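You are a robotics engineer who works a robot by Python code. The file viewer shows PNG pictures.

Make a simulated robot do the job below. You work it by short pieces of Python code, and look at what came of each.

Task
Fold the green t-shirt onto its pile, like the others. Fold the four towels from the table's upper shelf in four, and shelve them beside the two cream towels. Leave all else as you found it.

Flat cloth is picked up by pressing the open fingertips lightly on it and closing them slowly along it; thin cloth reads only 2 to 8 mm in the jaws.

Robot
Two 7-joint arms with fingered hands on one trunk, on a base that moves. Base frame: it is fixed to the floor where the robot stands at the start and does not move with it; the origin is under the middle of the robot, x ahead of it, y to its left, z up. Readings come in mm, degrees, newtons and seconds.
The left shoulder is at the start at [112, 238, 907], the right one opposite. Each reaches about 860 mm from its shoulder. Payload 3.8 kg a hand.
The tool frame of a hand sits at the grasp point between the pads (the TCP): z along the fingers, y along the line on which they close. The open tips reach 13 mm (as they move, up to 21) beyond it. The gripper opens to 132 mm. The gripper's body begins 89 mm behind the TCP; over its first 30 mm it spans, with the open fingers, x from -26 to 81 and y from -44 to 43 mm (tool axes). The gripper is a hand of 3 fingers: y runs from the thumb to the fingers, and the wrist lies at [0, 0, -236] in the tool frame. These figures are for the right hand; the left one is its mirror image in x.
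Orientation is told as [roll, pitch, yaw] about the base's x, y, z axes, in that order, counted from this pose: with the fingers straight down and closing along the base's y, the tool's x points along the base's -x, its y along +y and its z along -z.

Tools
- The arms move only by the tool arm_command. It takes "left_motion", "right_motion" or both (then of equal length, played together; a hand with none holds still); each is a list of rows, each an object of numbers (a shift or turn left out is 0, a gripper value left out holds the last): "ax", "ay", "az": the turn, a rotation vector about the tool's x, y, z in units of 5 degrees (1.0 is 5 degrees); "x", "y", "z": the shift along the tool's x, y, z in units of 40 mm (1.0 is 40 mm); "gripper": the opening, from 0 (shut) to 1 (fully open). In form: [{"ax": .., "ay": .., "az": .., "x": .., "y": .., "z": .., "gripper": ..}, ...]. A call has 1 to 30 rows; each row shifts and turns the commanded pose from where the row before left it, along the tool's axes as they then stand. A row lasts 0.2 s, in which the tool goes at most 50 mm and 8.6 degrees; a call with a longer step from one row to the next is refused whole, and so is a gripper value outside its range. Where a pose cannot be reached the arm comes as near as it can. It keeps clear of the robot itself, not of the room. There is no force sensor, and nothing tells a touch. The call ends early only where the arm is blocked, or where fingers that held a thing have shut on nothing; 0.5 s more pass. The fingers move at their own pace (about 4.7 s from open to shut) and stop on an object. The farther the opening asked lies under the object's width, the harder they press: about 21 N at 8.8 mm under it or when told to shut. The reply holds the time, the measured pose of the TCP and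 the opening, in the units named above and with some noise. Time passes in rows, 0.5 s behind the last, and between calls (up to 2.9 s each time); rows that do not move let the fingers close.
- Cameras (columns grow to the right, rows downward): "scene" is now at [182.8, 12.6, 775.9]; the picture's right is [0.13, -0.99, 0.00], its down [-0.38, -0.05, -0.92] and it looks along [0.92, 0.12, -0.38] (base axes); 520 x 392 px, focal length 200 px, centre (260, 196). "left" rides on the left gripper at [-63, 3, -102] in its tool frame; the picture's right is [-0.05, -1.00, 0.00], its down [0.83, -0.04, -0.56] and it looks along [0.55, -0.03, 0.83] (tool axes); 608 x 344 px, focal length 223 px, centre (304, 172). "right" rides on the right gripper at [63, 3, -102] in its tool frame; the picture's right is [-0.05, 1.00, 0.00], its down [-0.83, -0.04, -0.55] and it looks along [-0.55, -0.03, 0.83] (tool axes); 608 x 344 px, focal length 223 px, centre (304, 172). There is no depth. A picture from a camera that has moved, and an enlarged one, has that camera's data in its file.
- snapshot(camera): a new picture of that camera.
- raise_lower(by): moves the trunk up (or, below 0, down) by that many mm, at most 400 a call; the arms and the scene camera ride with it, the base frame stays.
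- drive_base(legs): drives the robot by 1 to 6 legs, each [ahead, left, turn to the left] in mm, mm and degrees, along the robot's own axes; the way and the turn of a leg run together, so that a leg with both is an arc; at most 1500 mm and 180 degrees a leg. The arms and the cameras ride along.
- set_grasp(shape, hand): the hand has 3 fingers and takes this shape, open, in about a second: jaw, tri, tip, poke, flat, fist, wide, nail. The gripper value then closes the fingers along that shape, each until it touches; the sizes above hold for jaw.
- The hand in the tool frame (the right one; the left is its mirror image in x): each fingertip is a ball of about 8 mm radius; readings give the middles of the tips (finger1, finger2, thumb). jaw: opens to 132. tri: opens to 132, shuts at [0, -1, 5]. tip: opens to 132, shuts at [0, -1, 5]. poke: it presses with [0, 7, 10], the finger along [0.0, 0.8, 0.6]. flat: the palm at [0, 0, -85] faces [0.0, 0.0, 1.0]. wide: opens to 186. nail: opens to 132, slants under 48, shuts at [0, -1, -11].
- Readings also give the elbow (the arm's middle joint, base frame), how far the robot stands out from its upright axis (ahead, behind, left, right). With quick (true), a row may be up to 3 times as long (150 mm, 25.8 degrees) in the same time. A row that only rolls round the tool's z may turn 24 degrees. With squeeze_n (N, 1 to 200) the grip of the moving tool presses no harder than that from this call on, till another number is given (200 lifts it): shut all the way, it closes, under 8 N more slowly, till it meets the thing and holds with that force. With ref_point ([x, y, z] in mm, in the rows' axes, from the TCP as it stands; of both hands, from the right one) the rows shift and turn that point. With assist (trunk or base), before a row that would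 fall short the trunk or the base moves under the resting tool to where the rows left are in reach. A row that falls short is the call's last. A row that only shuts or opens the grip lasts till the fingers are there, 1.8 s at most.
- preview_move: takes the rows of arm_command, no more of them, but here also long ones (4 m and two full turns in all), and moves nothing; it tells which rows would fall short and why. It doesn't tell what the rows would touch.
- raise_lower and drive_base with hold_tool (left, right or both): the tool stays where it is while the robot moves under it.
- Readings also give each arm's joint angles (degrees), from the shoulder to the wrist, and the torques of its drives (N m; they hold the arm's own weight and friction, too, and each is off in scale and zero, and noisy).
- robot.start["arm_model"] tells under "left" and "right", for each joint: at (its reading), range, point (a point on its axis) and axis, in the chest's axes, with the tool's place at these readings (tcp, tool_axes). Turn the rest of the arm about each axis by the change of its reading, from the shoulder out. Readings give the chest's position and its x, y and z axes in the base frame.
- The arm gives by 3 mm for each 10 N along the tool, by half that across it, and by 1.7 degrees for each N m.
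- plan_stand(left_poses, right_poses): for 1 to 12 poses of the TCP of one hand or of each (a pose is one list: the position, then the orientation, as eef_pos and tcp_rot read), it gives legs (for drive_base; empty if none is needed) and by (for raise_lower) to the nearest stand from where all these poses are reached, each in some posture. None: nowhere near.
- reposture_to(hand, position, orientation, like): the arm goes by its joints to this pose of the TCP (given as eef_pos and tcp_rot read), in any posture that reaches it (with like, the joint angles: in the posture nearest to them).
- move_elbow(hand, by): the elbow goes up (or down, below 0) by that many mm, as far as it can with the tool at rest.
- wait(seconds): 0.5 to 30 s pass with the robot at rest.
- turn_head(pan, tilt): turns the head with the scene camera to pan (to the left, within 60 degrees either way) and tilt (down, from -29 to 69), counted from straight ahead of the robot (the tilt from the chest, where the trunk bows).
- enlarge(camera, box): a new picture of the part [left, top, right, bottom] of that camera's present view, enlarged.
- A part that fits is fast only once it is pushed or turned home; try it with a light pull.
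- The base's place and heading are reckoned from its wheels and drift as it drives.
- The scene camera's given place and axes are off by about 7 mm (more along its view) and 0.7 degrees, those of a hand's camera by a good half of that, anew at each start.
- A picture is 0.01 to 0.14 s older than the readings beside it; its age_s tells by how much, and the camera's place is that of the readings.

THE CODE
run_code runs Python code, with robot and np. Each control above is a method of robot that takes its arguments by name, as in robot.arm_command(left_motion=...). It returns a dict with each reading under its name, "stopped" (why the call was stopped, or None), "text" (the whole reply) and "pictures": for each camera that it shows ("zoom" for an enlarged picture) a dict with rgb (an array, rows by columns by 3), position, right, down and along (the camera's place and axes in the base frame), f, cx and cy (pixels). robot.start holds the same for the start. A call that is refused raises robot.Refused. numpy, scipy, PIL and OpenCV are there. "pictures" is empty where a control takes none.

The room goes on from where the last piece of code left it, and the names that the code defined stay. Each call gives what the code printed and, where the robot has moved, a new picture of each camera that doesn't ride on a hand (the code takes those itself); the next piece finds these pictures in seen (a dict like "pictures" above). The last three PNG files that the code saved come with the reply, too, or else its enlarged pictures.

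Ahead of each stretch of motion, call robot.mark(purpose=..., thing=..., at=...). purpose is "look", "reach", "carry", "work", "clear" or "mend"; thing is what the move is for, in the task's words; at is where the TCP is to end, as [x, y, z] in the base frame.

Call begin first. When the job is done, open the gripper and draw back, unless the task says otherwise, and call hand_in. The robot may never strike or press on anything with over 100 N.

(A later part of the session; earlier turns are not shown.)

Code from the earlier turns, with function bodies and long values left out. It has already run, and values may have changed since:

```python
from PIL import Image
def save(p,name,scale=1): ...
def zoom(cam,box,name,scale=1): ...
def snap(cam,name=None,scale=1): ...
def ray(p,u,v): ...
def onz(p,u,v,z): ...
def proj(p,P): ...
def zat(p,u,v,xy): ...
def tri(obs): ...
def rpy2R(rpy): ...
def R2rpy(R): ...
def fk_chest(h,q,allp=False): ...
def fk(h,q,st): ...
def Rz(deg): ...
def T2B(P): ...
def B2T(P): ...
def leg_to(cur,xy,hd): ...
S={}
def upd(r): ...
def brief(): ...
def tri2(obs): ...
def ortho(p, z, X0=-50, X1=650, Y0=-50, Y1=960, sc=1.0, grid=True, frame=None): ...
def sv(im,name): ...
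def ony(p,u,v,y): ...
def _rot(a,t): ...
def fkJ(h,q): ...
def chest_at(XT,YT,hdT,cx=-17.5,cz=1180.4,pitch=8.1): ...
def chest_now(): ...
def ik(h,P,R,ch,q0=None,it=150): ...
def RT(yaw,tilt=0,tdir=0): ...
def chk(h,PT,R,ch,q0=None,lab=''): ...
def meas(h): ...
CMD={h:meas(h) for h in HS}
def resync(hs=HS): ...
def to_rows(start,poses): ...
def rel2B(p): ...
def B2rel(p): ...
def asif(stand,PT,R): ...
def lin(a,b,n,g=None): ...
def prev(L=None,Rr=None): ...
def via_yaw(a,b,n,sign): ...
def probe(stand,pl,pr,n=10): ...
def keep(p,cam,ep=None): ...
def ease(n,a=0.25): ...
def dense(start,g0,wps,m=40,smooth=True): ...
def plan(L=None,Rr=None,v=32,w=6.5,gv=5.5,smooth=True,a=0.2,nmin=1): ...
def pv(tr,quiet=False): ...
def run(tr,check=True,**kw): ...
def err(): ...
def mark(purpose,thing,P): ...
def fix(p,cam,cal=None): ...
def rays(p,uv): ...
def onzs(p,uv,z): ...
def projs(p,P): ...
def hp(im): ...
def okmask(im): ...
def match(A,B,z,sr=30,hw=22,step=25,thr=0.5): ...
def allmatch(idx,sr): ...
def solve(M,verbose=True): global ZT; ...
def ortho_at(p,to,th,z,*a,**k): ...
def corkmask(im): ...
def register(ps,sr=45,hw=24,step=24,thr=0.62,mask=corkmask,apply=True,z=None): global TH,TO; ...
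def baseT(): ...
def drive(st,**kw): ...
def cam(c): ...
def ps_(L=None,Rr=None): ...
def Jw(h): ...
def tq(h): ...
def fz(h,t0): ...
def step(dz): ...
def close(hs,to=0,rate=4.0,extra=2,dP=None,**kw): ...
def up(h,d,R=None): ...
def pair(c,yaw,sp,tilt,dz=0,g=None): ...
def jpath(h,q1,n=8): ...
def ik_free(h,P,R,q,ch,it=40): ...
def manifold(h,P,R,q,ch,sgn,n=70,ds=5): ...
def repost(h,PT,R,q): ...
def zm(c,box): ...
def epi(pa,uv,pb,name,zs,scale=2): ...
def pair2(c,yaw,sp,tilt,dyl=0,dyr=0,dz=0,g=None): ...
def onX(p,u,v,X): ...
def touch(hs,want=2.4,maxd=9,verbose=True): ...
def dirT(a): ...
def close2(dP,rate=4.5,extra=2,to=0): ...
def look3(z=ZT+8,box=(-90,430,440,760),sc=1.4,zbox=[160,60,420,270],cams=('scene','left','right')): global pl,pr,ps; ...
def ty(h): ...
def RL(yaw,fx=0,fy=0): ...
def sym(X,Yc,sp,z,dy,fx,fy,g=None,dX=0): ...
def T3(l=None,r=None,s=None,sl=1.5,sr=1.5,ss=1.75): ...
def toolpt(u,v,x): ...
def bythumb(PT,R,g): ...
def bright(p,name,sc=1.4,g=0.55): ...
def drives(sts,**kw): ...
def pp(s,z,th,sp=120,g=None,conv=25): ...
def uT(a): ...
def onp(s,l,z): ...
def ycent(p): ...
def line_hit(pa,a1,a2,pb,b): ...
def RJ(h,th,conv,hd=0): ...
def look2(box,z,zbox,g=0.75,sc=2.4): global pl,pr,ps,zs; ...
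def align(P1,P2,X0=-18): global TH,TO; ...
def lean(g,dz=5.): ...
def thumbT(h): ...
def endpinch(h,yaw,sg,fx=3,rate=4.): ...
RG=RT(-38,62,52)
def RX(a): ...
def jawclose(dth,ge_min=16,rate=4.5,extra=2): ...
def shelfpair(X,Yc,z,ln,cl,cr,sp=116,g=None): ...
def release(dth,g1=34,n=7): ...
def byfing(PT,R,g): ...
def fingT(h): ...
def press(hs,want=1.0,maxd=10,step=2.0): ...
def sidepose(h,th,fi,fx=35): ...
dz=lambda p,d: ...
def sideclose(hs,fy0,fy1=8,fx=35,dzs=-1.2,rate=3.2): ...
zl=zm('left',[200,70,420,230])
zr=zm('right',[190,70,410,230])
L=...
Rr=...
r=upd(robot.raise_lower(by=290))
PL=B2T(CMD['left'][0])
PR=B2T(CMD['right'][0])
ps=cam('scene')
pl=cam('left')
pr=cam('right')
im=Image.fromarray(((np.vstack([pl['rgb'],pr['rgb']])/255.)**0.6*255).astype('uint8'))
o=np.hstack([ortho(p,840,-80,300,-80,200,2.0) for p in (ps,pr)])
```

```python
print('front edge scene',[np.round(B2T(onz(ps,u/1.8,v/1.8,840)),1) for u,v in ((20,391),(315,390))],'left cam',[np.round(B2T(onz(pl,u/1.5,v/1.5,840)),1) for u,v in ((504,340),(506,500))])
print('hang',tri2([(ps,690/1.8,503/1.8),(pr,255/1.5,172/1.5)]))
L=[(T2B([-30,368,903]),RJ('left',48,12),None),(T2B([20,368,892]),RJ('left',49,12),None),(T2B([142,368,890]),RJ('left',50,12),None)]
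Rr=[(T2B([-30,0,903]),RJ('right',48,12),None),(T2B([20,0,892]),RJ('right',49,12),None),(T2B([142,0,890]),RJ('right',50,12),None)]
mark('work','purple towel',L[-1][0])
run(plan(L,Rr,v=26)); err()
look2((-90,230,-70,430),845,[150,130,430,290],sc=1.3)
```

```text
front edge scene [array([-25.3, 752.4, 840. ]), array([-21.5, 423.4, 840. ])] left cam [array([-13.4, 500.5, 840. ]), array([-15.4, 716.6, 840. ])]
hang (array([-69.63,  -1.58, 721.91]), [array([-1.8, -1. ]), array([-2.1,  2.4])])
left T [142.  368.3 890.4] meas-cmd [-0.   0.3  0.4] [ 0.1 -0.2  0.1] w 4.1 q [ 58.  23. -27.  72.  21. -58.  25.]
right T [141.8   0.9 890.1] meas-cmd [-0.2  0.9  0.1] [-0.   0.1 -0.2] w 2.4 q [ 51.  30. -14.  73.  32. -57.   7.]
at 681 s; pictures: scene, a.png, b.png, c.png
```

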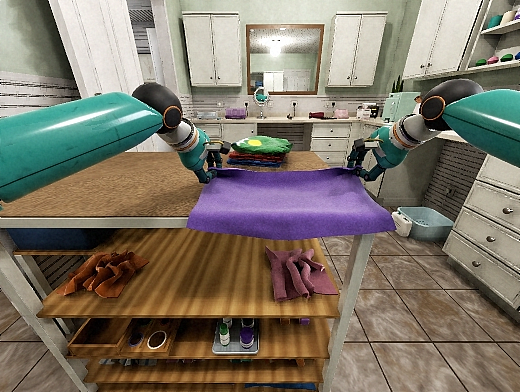

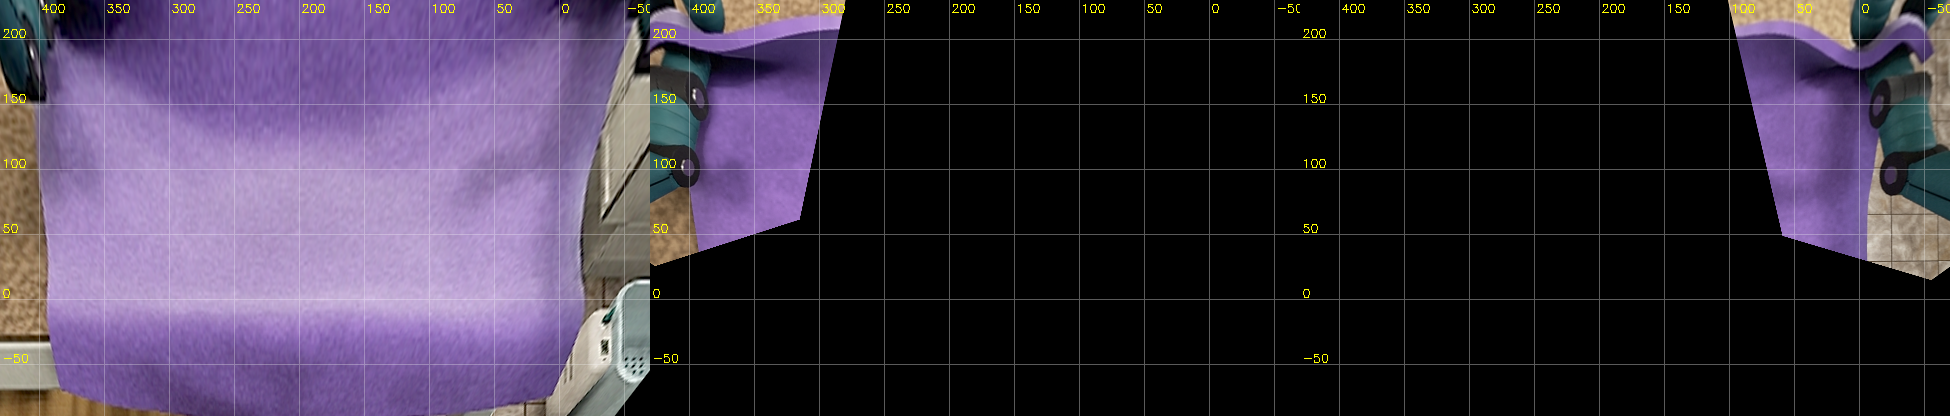

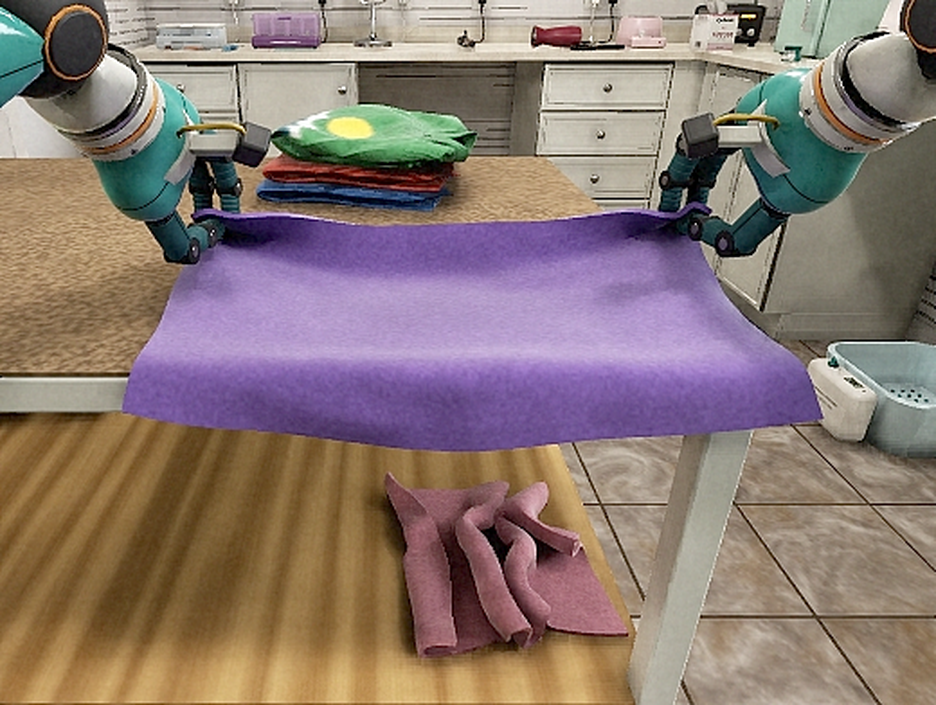

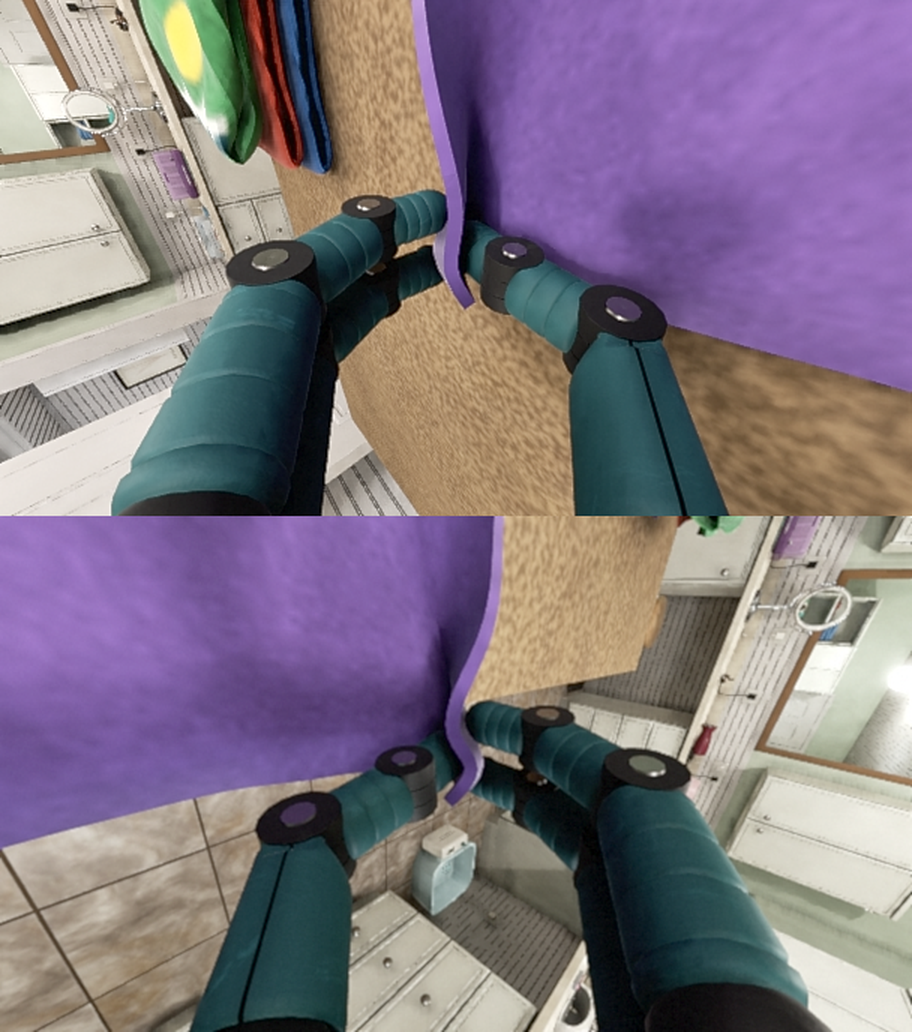

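```python
run(plan([up('left',[20,-18,0])],[up('right',[20,-20,0])],v=12)); err()
look2((-90,230,-70,430),843,[150,130,430,290],sc=1.3)
```

```text
left T [162.6 349.9 889.9] meas-cmd [ 0.6 -0.1 -0.1] [ 0.2 -0.1  0.1] w 4.1 q [ 62.  20. -27.  64.  21. -55.  24.]
right T [161.4 -20.1 890.1] meas-cmd [-0.6 -0.1  0.1] [-0.   0.1 -0.2] w 2.4 q [ 54.  31. -13.  65.  36. -54.   2.]
at 683 s; pictures: scene, a.png, b.png, c.png
```

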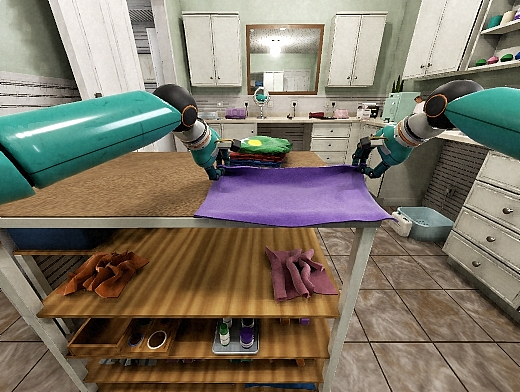

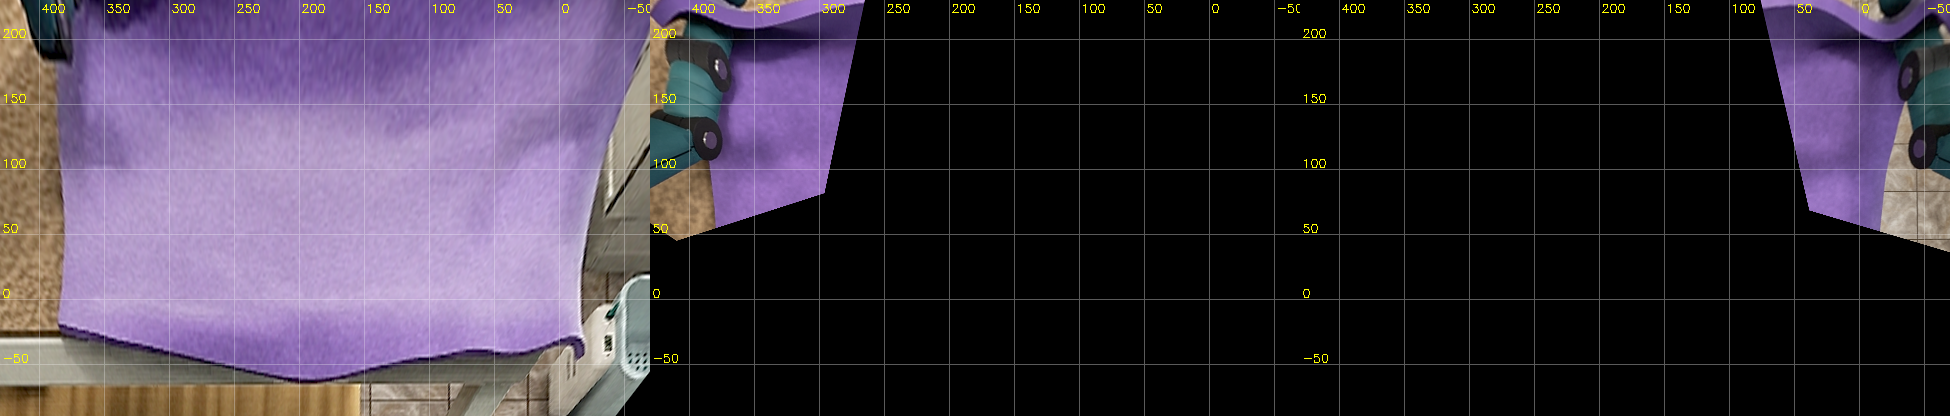

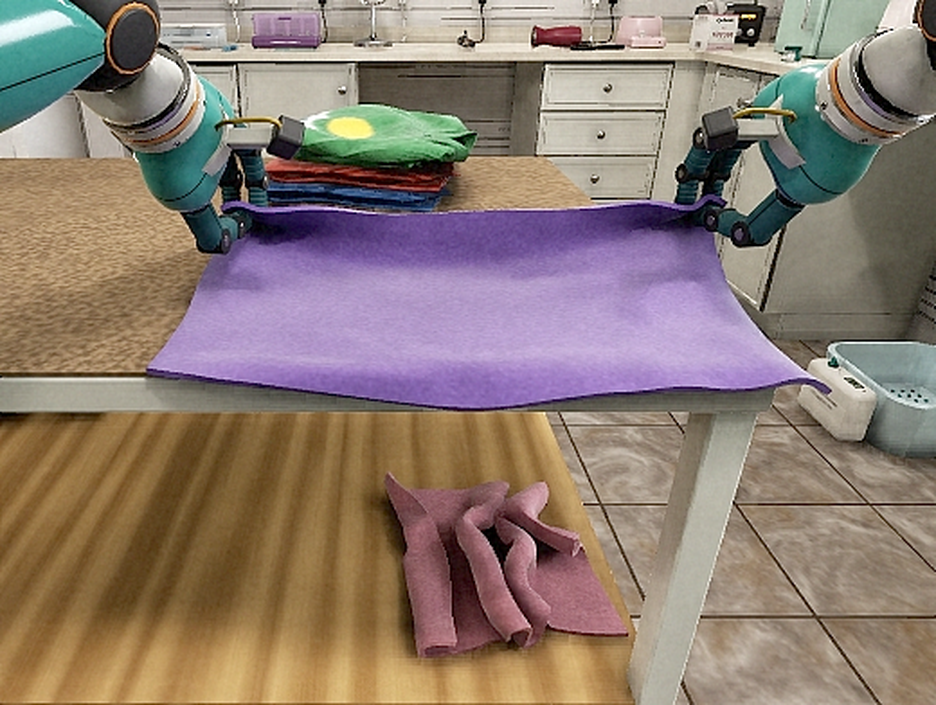

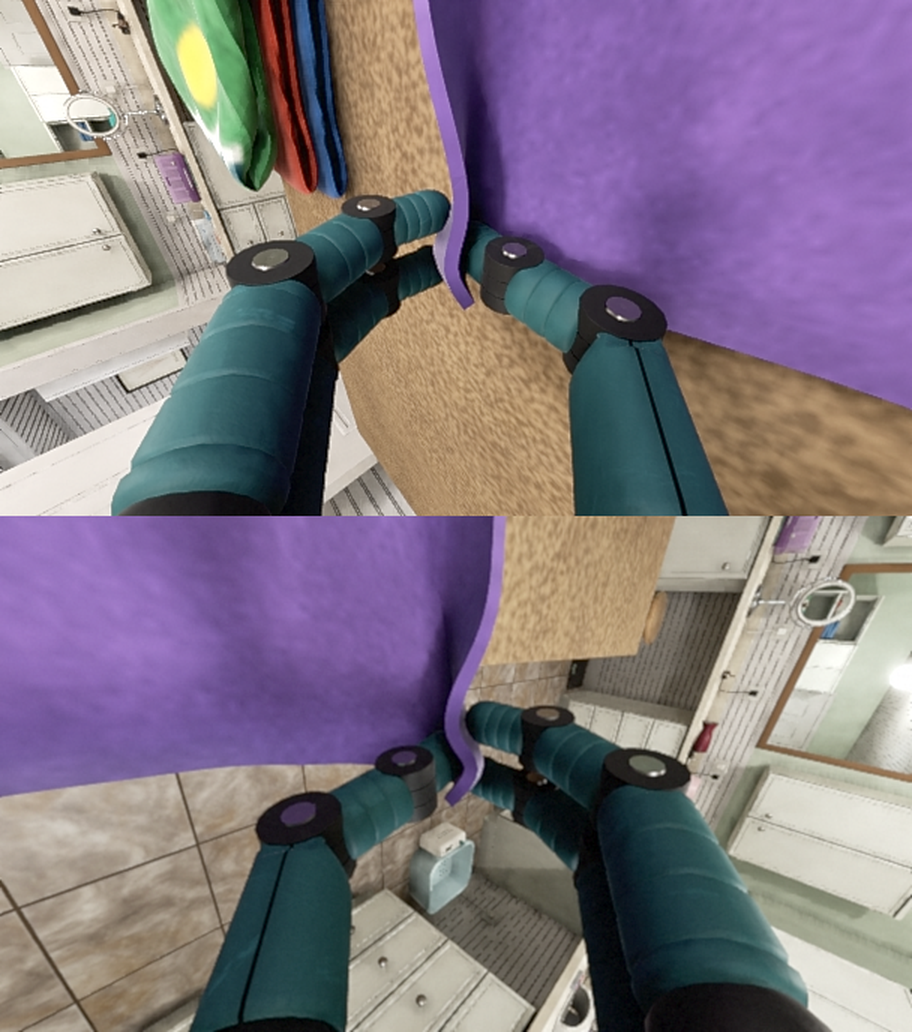

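```python
L=[(T2B([105,354,932]),RJ('left',48,11),None),(T2B([25,360,910]),RJ('left',42,10),None)]
Rr=[(T2B([105,-14,932]),RJ('right',48,11),None),(T2B([20,-6,910]),RJ('right',42,10),None)]
mark('work','purple towel',T2B([-10,360,862]))
run(plan(L,Rr,v=24)); err()
look2((-90,160,-70,430),843,[150,130,430,290],sc=1.3)
```

```text
left T [ 25.1 360.4 910. ] meas-cmd [0.1 0.4 0. ] [-0.2  0.1 -0.2] w 4.1 q [ 50.  27. -28. 101.  22. -84.  35.]
right T [ 19.6  -5.3 910.2] meas-cmd [-0.4  0.7  0.2] [-0.1 -0.1 -0.1] w 2.4 q [ 39.  37. -12. 104.  32. -80.  20.]
at 685 s; pictures: scene, a.png, b.png, c.png
```

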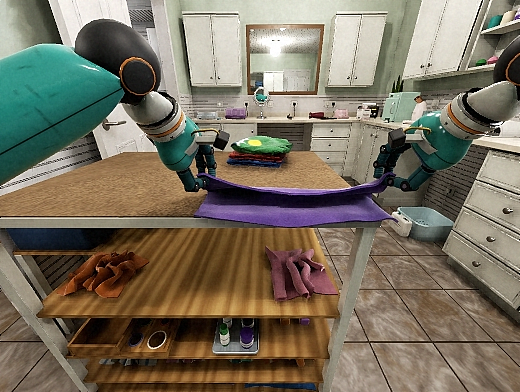

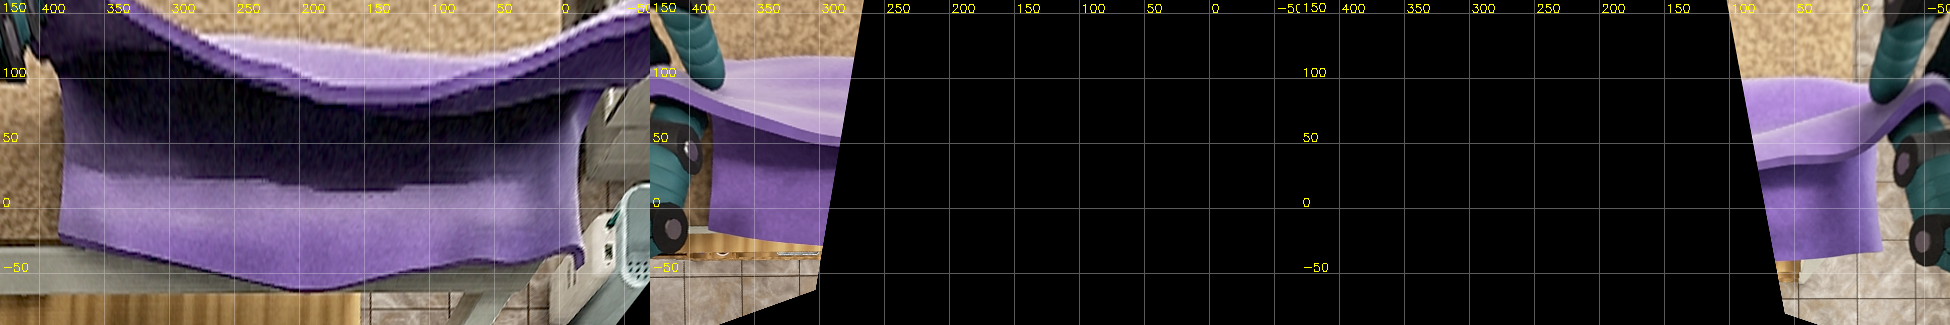

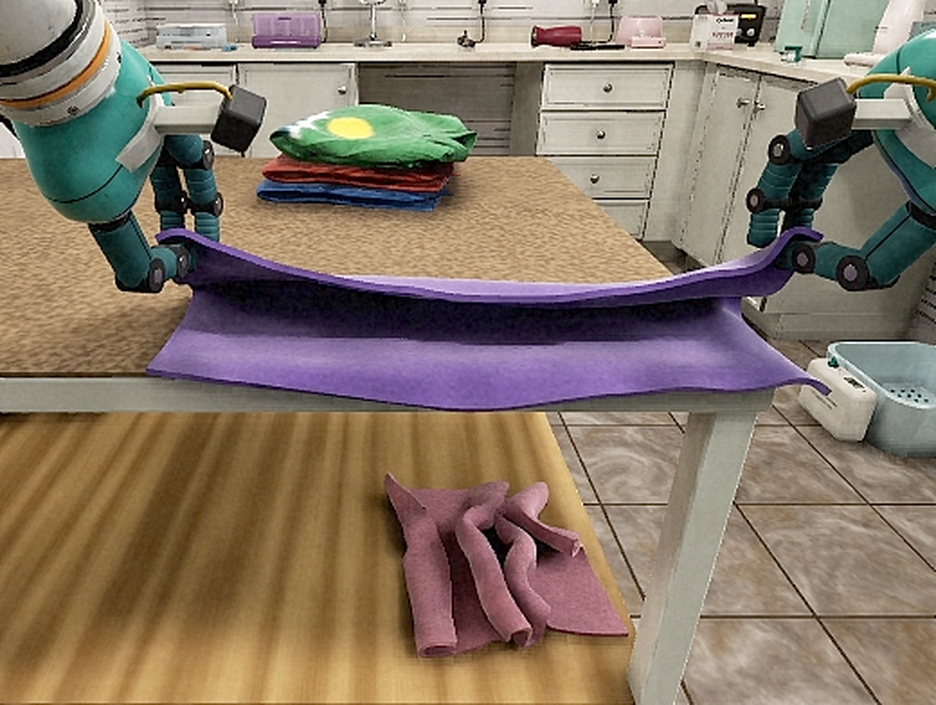

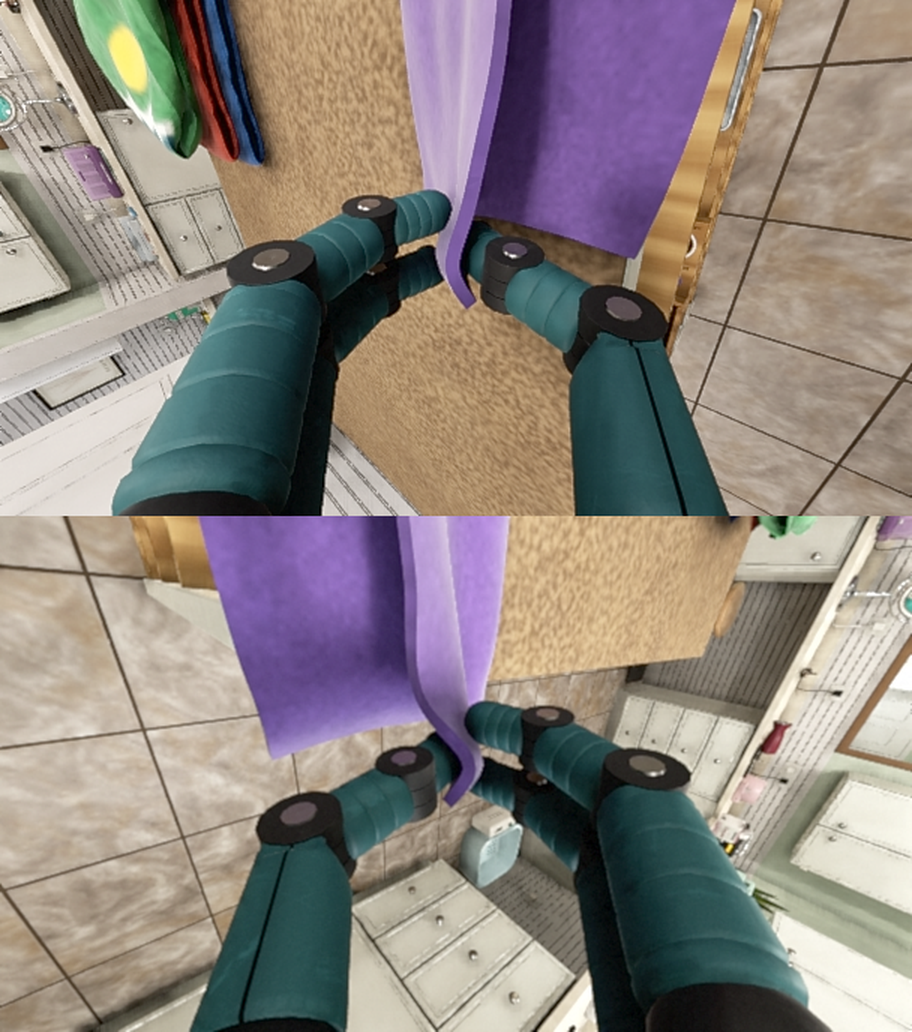

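```python
run(plan([(T2B([2,363,880]),RJ('left',39,10),None),(T2B([-6,363,864]),RJ('left',38,10),None)],[(T2B([-10,2,880]),RJ('right',41,12),None),(T2B([-22,3,860]),RJ('right',42,14),None)],v=16))
mark('clear','purple towel',T2B([-60,400,880]))
release({'left':[-1,0,0],'right':[-1,0,-2]},g1=24,n=5)
pL=thumbT('left'); pR=thumbT('right'); print(pL,pR)
L=[bythumb(pL+[-16,10,-3],CMD['left'][1],28),bythumb(pL+[-50,40,5],RJ('left',44,16),34),(T2B([-120,495,915]),RJ('left',55,22),36)]
Rr=[bythumb(pR+[-14,-14,-4],CMD['right'][1],30),bythumb(pR+[-22,-55,0],RT(-55,52,35),40),bythumb([8,-62,848],RT(-33,60,57),46)]
run(plan(L,Rr,v=20)); err()
look2((-90,160,-70,430),848,[150,130,430,290],sc=1.3)
zr=zm('right',[170,0,400,200]); bright(zr,'c.png',1.8,0.6)
```

```text
[-13.15 364.08 854.04] [-27.76   1.81 848.2 ]
left T [-120.1  494.9  915.2] meas-cmd [-0.1 -0.1  0.2] [0.2 0.1 0. ] w 35.4 q [  9.  54.  -8. 134.  36. -57.  25.]
right T [ 14.3 -51.2 877.7] meas-cmd [-0.6  0.3 -0. ] [0.1 0.1 0.2] w 45.6 q [ 37.  44.  -4.  70.  96. -67. -66.]
at 691 s; pictures: scene, a.png, b.png, c.png
```

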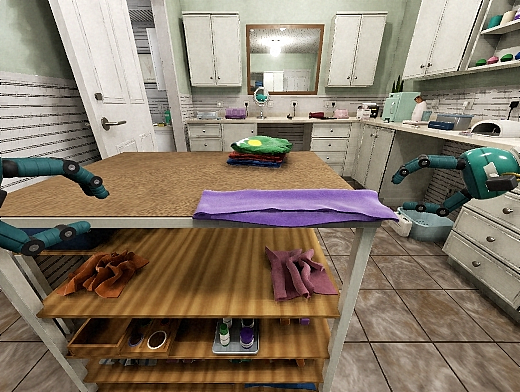

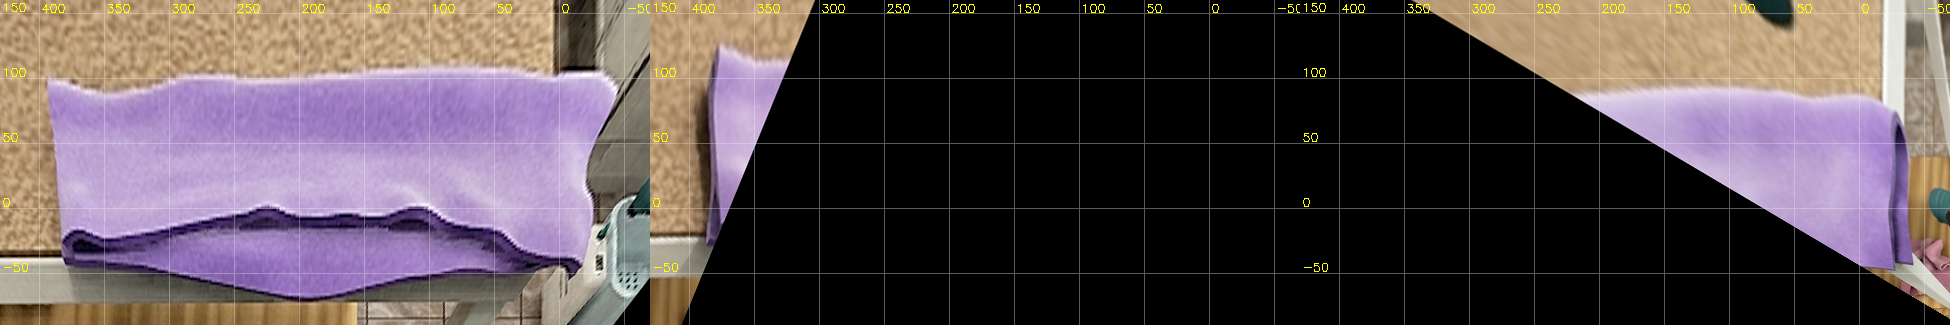

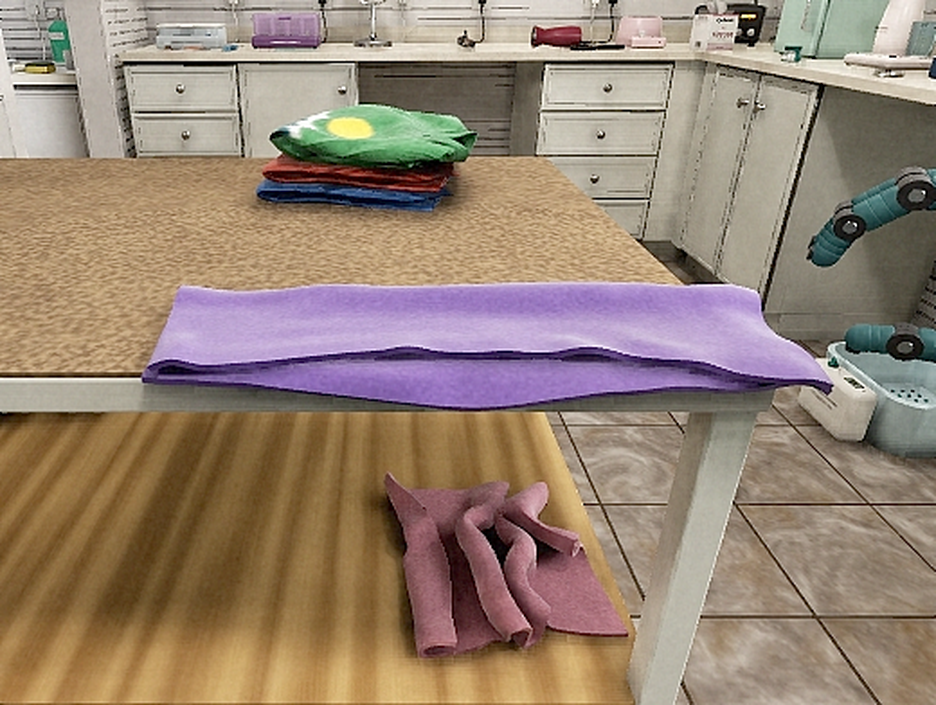

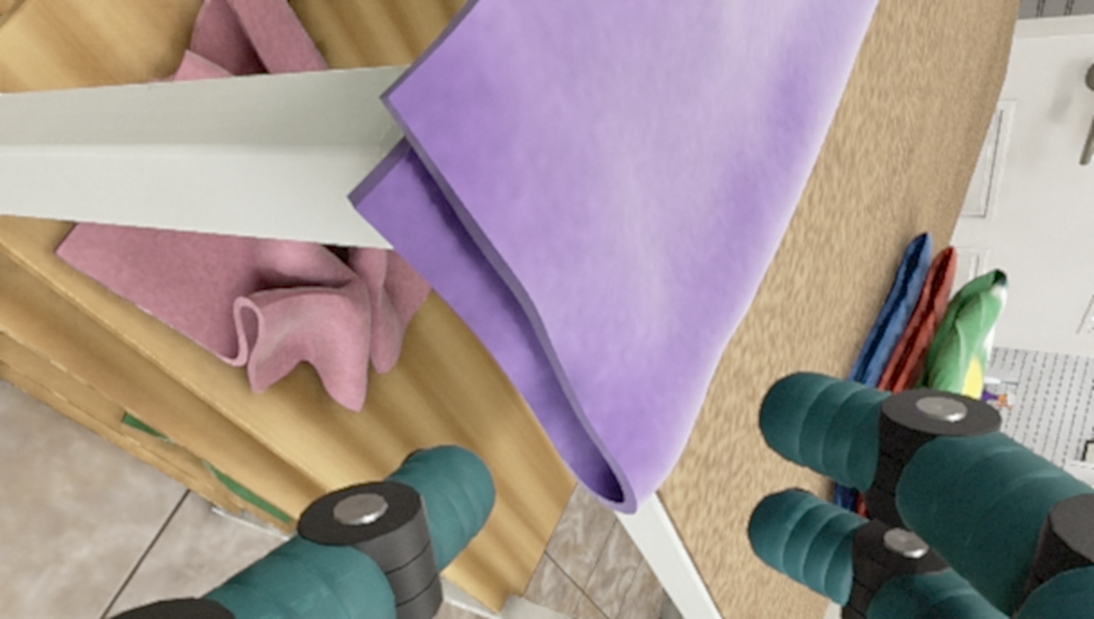

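```python
for uv in ((350,198),(450,310),(520,392),(580,478)):
    print('low',uv,[np.round(B2T(onz(zr,uv[0]/1.8,uv[1]/1.8,z))) for z in (830,836)])
for uv in ((383,98),(470,228),(530,305),(575,410),(630,490)):
    print('top',uv,[np.round(B2T(onz(zr,uv[0]/1.8,uv[1]/1.8,z))) for z in (840,848)])
for uv in ((657,495),(720,615)):
    print('table side edge',uv,[np.round(B2T(onz(zr,uv[0]/1.8,uv[1]/1.8,z))) for z in (828,832,836,840)])
for uv in ((618,517),(680,615)):
    print('band low',[np.round(B2T(onz(zr,uv[0]/1.8,uv[1]/1.8,z))) for z in (803,807,811,815)])
print('leg corner line',[onX(zr,u/1.8,v/1.8,-14).round() for u,v in ((10,152),(370,140))], B2T(zr['position']))
```

```text
low (350, 198) [array([-33., -30., 830.]), array([-36., -34., 836.])]
low (450, 310) [array([ -3., -27., 830.]), array([ -9., -31., 836.])]
low (520, 392) [array([ 27., -24., 830.]), array([ 20., -28., 836.])]
low (580, 478) [array([ 68., -25., 830.]), array([ 59., -29., 836.])]
top (383, 98) [array([-43., -21., 840.]), array([-47., -27., 848.])]
top (470, 228) [array([-18., -19., 840.]), array([-24., -26., 848.])]
top (530, 305) [array([  5., -16., 840.]), array([ -3., -23., 848.])]
top (575, 410) [array([ 37., -21., 840.]), array([ 26., -27., 848.])]
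top (630, 490) [array([ 81., -19., 840.]), array([ 66., -26., 848.])]
table side edge (657, 495) [array([125.,   1., 828.]), array([117.,  -3., 832.]), array([108.,  -7., 836.]), array([100., -10., 840.])]
table side edge (720, 615) [array([256.,  -1., 828.]), array([243.,  -4., 832.]), array([229.,  -8., 836.]), array([216., -11., 840.])]
band low [array([151.,  -2., 803.]), array([144.,  -4., 807.]), array([136.,  -7., 811.]), array([129., -10., 815.])]
band low [array([268.,  -4., 803.]), array([257.,  -7., 807.]), array([246., -10., 811.]), array([234., -13., 815.])]
leg corner line [array([-14.,   8., 615.]), array([-14.,  10., 791.])] [-91.31 -94.45 931.  ]
at 691 s; pictures: none, as the robot has not moved
```

```python
Rr=[bythumb([12,-48,818],RT(-35,61,55),47),bythumb([25,-16,814],RG,48),bythumb([26,-12,826],RG,40)]
mark('reach','purple towel',Rr[-1][0])
run(plan(Rr=Rr,v=20))
jawclose({'right':[0,0,3]},ge_min=6)
err(); print(S['right_fingertips'])
zr=zm('right',[200,60,400,240]); bright(zr,'a.png',1.5,0.6)
if S['right_grip_width']>7:
    P=B2T(CMD['right'][0]); print(P)
    Rr=[(T2B([P[0]+1,12,895]),RX(-15)@RG,None),(T2B([P[0]+4,85,965]),RX(-40)@RG,None),(T2B([P[0]+7,200,990]),RX(-62)@RG,None),(T2B([P[0]+10,290,950]),RX(-68)@RG,None)]
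    mark('work','purple towel',T2B([P[0]+10,360,885]))
    run(plan(Rr=Rr,v=28))
    err()
    zs=zm('scene',[170,100,370,250]); bright(zs,'b.png',1.8,0.7)
    pr=cam('right'); bright(pr,'c.png',1.5,0.6)
    ch=chest_now()
    for ph in (62,68,72): chk('right',[38,358,885],RX(-ph)@RG,ch,lab=str(ph))
```

```text
left T [-120.3  495.2  914.7] meas-cmd [-0.3  0.2 -0.3] [0.2 0.1 0. ] w 35.4 q [  9.  54.  -8. 134.  36. -57.  25.]
right T [ 27.8 -10.2 845. ] meas-cmd [0.5 0.2 3.5] [ 0.1 -0.4  0.1] w 9.9 q [ 34.  39.  -6.  72.  92. -57. -63.]
[[12.0, 9.6, 4.2], [-12.8, 11.9, 4.5], [-0.4, -7.1, 1.3]]
[ 27.29 -10.34 841.47]
left T [-120.   494.8  915.2] meas-cmd [ 0.  -0.2  0.2] [0.2 0.1 0. ] w 35.4 q [  9.  54.  -8. 134.  36. -57.  25.]
right T [ 37.4 289.6 949.9] meas-cmd [ 0.1 -0.4 -0.1] [ 0.1 -0.3 -0. ] w 4.4 q [ 87.  10. -56.  65.  33. -94. -11.]
62 right [ 38 358 885] err 0.0 0.0 [ 88.  -1. -61.  47.  35. -79.  -7.] elbowT [-256.  130. 1097.]
68 right [ 38 358 885] err 0.0 0.0 [ 91.  -6. -64.  37.  35. -79. -10.] elbowT [-267.  160. 1109.]
72 right [ 38 358 885] err 0.0 0.0 [ 94. -10. -65.  29.  36. -79. -13.] elbowT [-280.  184. 1116.]
at 699 s; pictures: scene, a.png, b.png, c.png
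```

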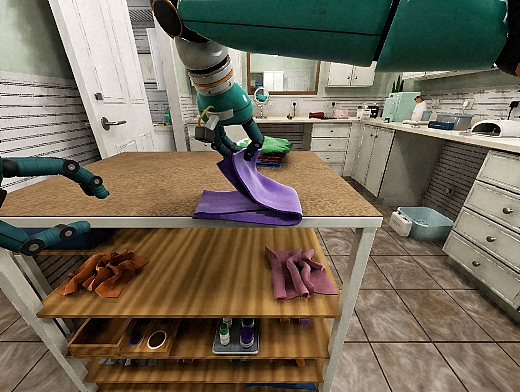

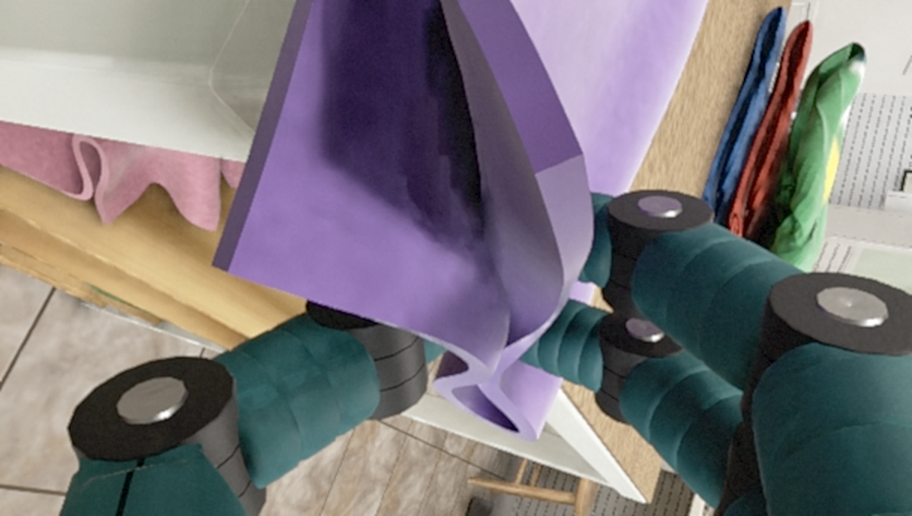

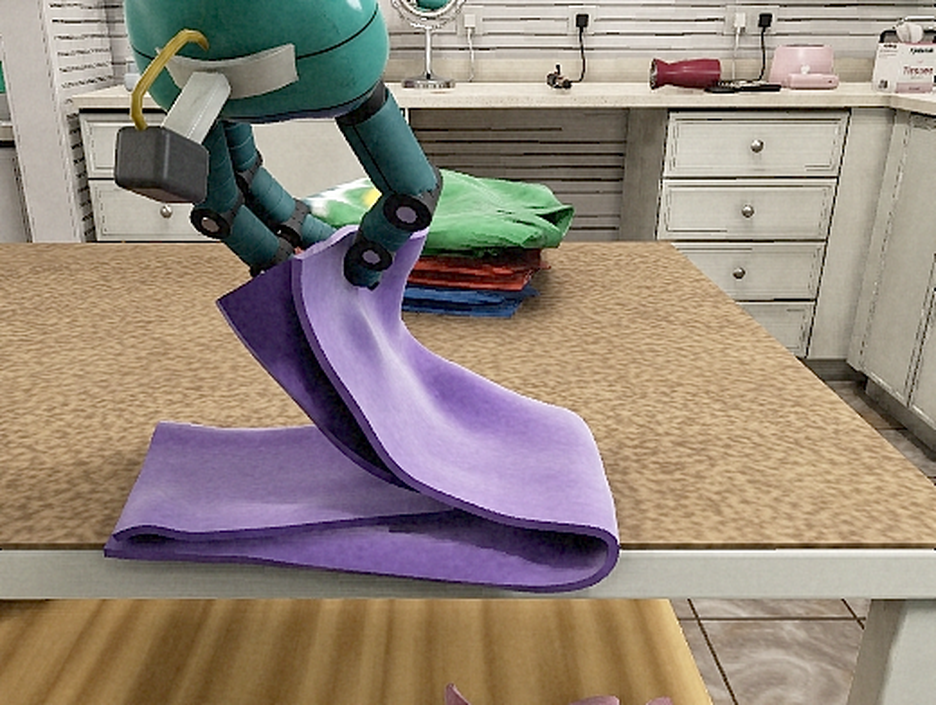

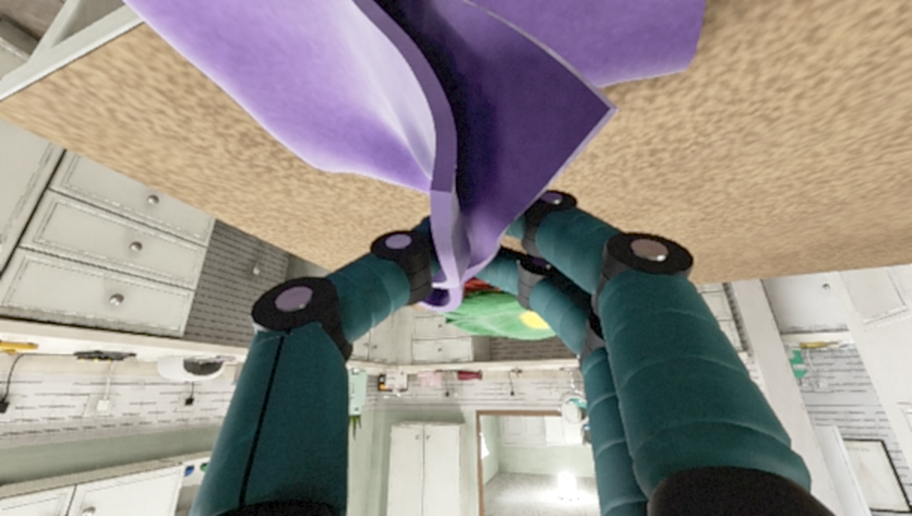

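```python
Rr=[(T2B([38,345,922]),RX(-68)@RG,None),(T2B([38,359,884]),RX(-68)@RG,None)]
run(plan(Rr=Rr,v=18)); err()
zs=zm('scene',[160,130,330,250]); bright(zs,'a.png',1.6,0.7)
P0,R=CMD['right']; y=R[:,1]
mark('clear','purple towel',T2B([-90,200,930]))
seq=[(P0+y*min(12,g/2*0.9)+[0,0,min(6,g*0.15)],R,g) for g in (8,13,18,23,28,33,38,43,48,52)]
run({'right':seq})
P=B2T(CMD['right'][0])
Rr=[(T2B(P+[-18,4,40]),RX(-64)@RG,52),(T2B([-40,300,965]),RT(-50,45,30),56),(T2B([-95,200,925]),RJ('right',60,25),58)]
run(plan(Rr=Rr,v=32))
err()
ps=cam('scene'); pl=cam('left'); pr=cam('right')
zs=zm('scene',[180,170,315,236]); bright(zs,'b.png',2.0,0.6)
im=Image.fromarray(((np.vstack([pl['rgb'],pr['rgb']])/255.)**0.6*255).astype('uint8')); im.resize((im.width*3//2,im.height*3//2),Image.LANCZOS).save('c.png')
```

```text
left T [-120.   494.9  915.1] meas-cmd [ 0.  -0.1  0.1] [0.2 0.1 0. ] w 35.4 q [  9.  54.  -8. 134.  36. -57.  25.]
right T [ 37.5 358.3 884.2] meas-cmd [-0.5 -0.7  0.2] [ 0.  -0.2  0. ] w 4.4 q [ 89.  -7. -58.  38.  29. -81. -12.]
left T [-120.  495.  915.] meas-cmd [0. 0. 0.] [0.2 0.1 0. ] w 35.4 q [  9.  54.  -8. 134.  36. -57.  25.]
right T [-95.4 199.4 925.2] meas-cmd [-0.4 -0.6  0.2] [ 0.   0.2 -0.1] w 56.8 q [ 33.  31. -36. 129.   8. -72.  37.]
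at 707 s; pictures: scene, a.png, b.png, c.png
```

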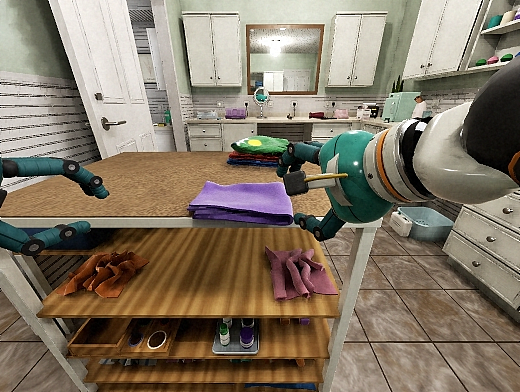

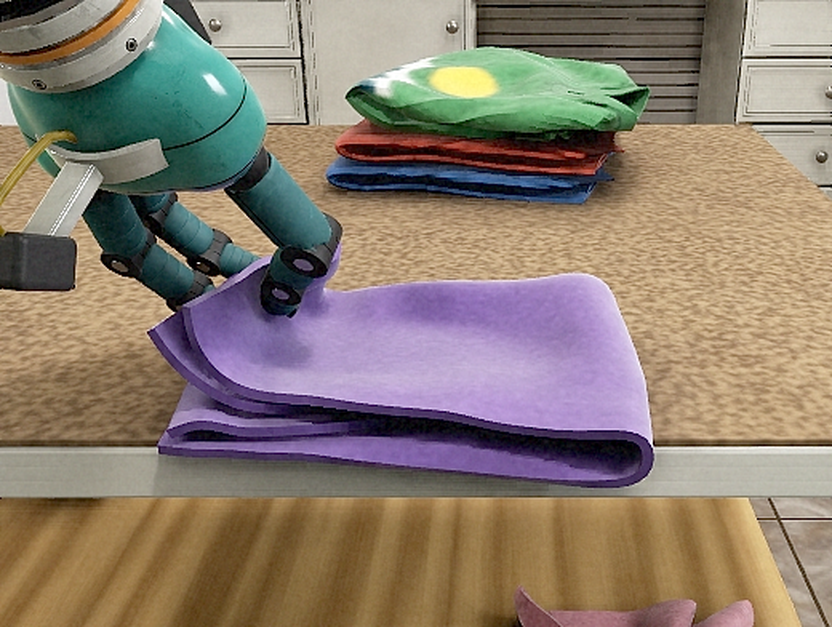

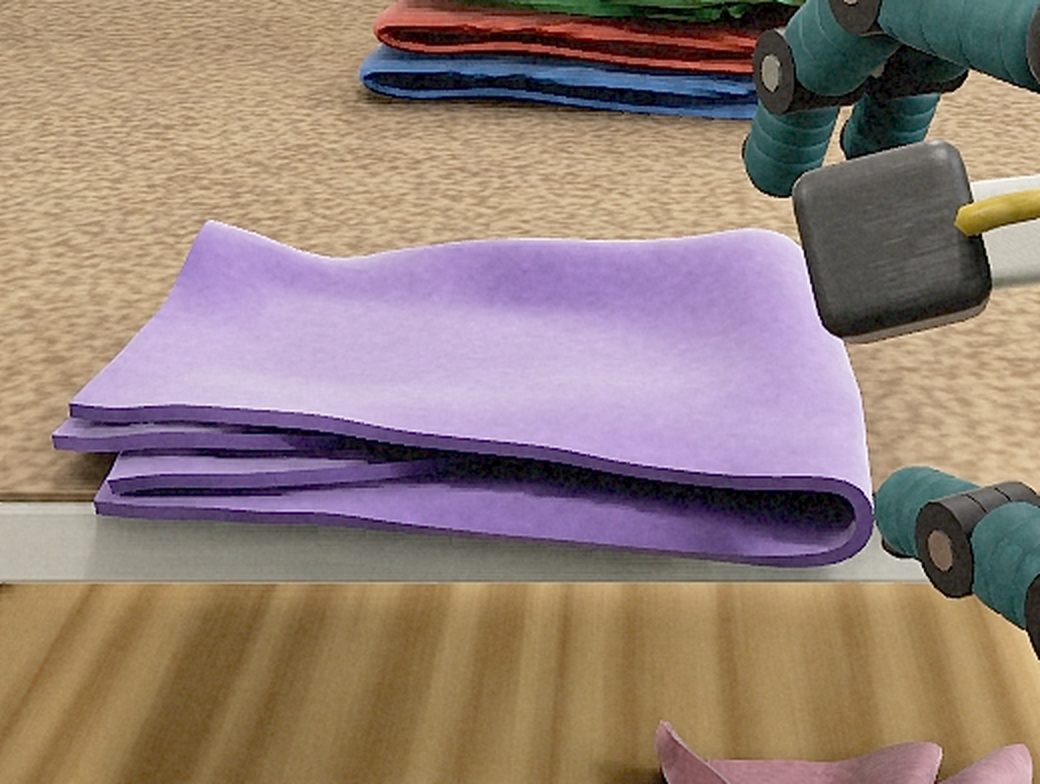

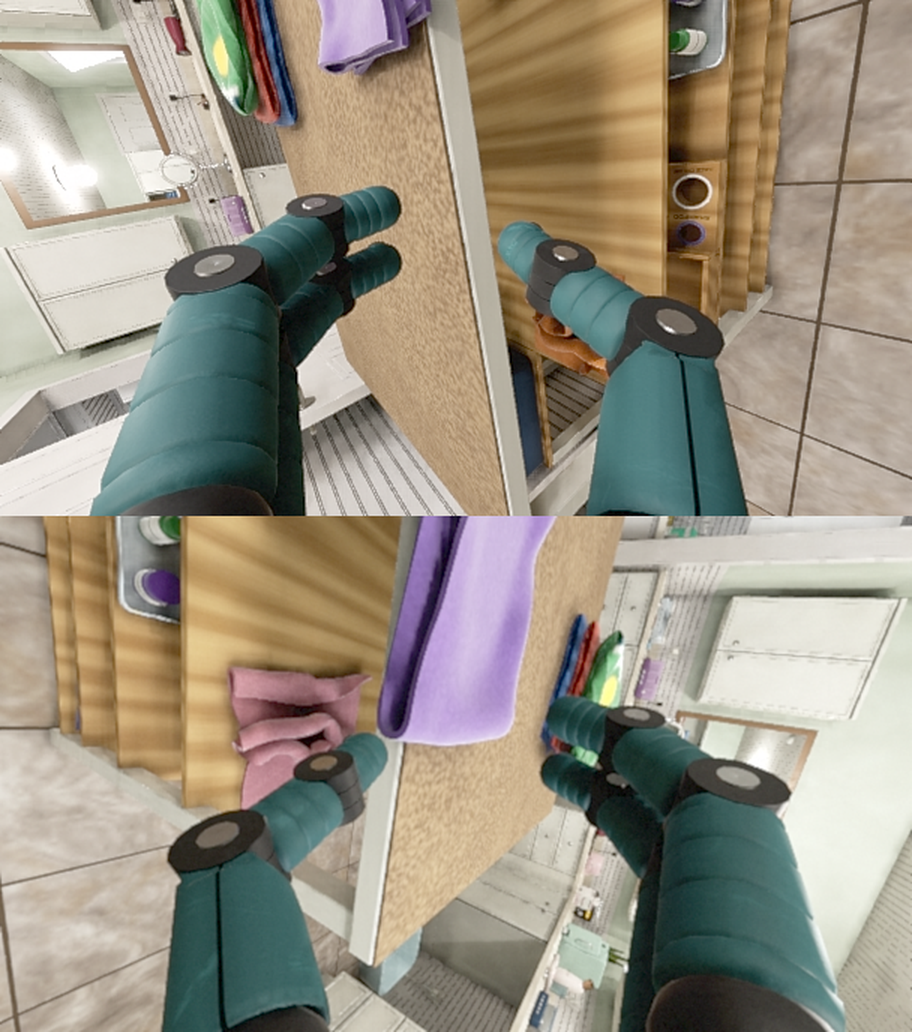

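```python
for uv in ((97,513),(330,525),(600,547),(800,566)): print(uv,[np.round(onX(zs,uv[0]/2,uv[1]/2,X)) for X in (-20,-30,-40)])
print([np.round(onX(zs,u/2,502/2,-14)) for u in (30,)])
RR0=RJ('right',62,20); RLh=RJ('left',62,25); RRh=RJ('right',62,28)
Rr=[bythumb([-85,205,828],RR0,66),bythumb([-30,224,812],RR0,66),bythumb([-24.5,226,834],RR0,58),bythumb([-22,226,849],RR0,50),bythumb([-16,227,849],RR0,44)]
L=[(T2B([-118,470,905]),RJ('left',57,23),42),(T2B([-112,440,890]),RJ('left',59,24),50),(T2B([-105,420,878]),RJ('left',60,24),56),(T2B([-100,405,870]),RJ('left',61,25),60),bythumb([-105,400,830],RLh,62)]
mark('reach','purple towel',Rr[-1][0])
run(plan(L,Rr,v=22))
jawclose({'right':[0,0,0]},ge_min=14); err(); print(S['right_fingertips'])
P,R=CMD['right']; PT=B2T(P)
mark('work','purple towel',T2B(PT+[-8,0,-2]))
run(plan(Rr=[(T2B(PT+[-9,0,-3]),RRh,None)],v=5,w=2.5)); err()
ps=cam('scene'); pl=cam('left'); pr=cam('right')
zs=zm('scene',[170,160,320,250]); bright(zs,'b.png',1.8,0.6)
im=Image.fromarray(((np.vstack([pl['rgb'],pr['rgb']])/255.)**0.6*255).astype('uint8')); im.resize((im.width*3//2,im.height*3//2),Image.LANCZOS).save('c.png')
```

```text
(97, 513) [array([-20., 389., 834.]), array([-30., 385., 840.]), array([-40., 381., 846.])]
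(330, 525) [array([-20., 327., 831.]), array([-30., 325., 837.]), array([-40., 323., 843.])]
(600, 547) [array([-20., 255., 824.]), array([-30., 255., 830.]), array([-40., 255., 837.])]
(800, 566) [array([-20., 200., 818.]), array([-30., 202., 825.]), array([-40., 203., 831.])]
[array([-14., 409., 834.])]
left T [-91.2 393.8 867.5] meas-cmd [0.  0.2 0.3] [ 0.2  0.1 -0.1] w 61.2 q [ 15.  36. -23. 125.  16. -50.  23.]
right T [-20.  227.7 861.5] meas-cmd [-7.8 -0.7 -3.5] [0.3 1.4 0. ] w 15.6 q [ 37.  22. -39. 106.  -1. -59.  40.]
[[12.3, 4.9, 1.0], [-11.7, 5.8, 2.1], [-0.3, -16.3, 2.5]]
left T [-90.3 394.1 865.9] meas-cmd [ 0.9  0.5 -1.3] [ 0.2  0.2 -0.1] w 61.2 q [ 15.  36. -23. 125.  16. -50.  23.]
right T [-21.6 227.4 862.1] meas-cmd [-0.3 -0.9  0.1] [-0.1 -0.1 -0.1] w 11.2 q [ 37.  27. -40. 106.   7. -51.  35.]
at 715 s; pictures: scene, b.png, c.png
```

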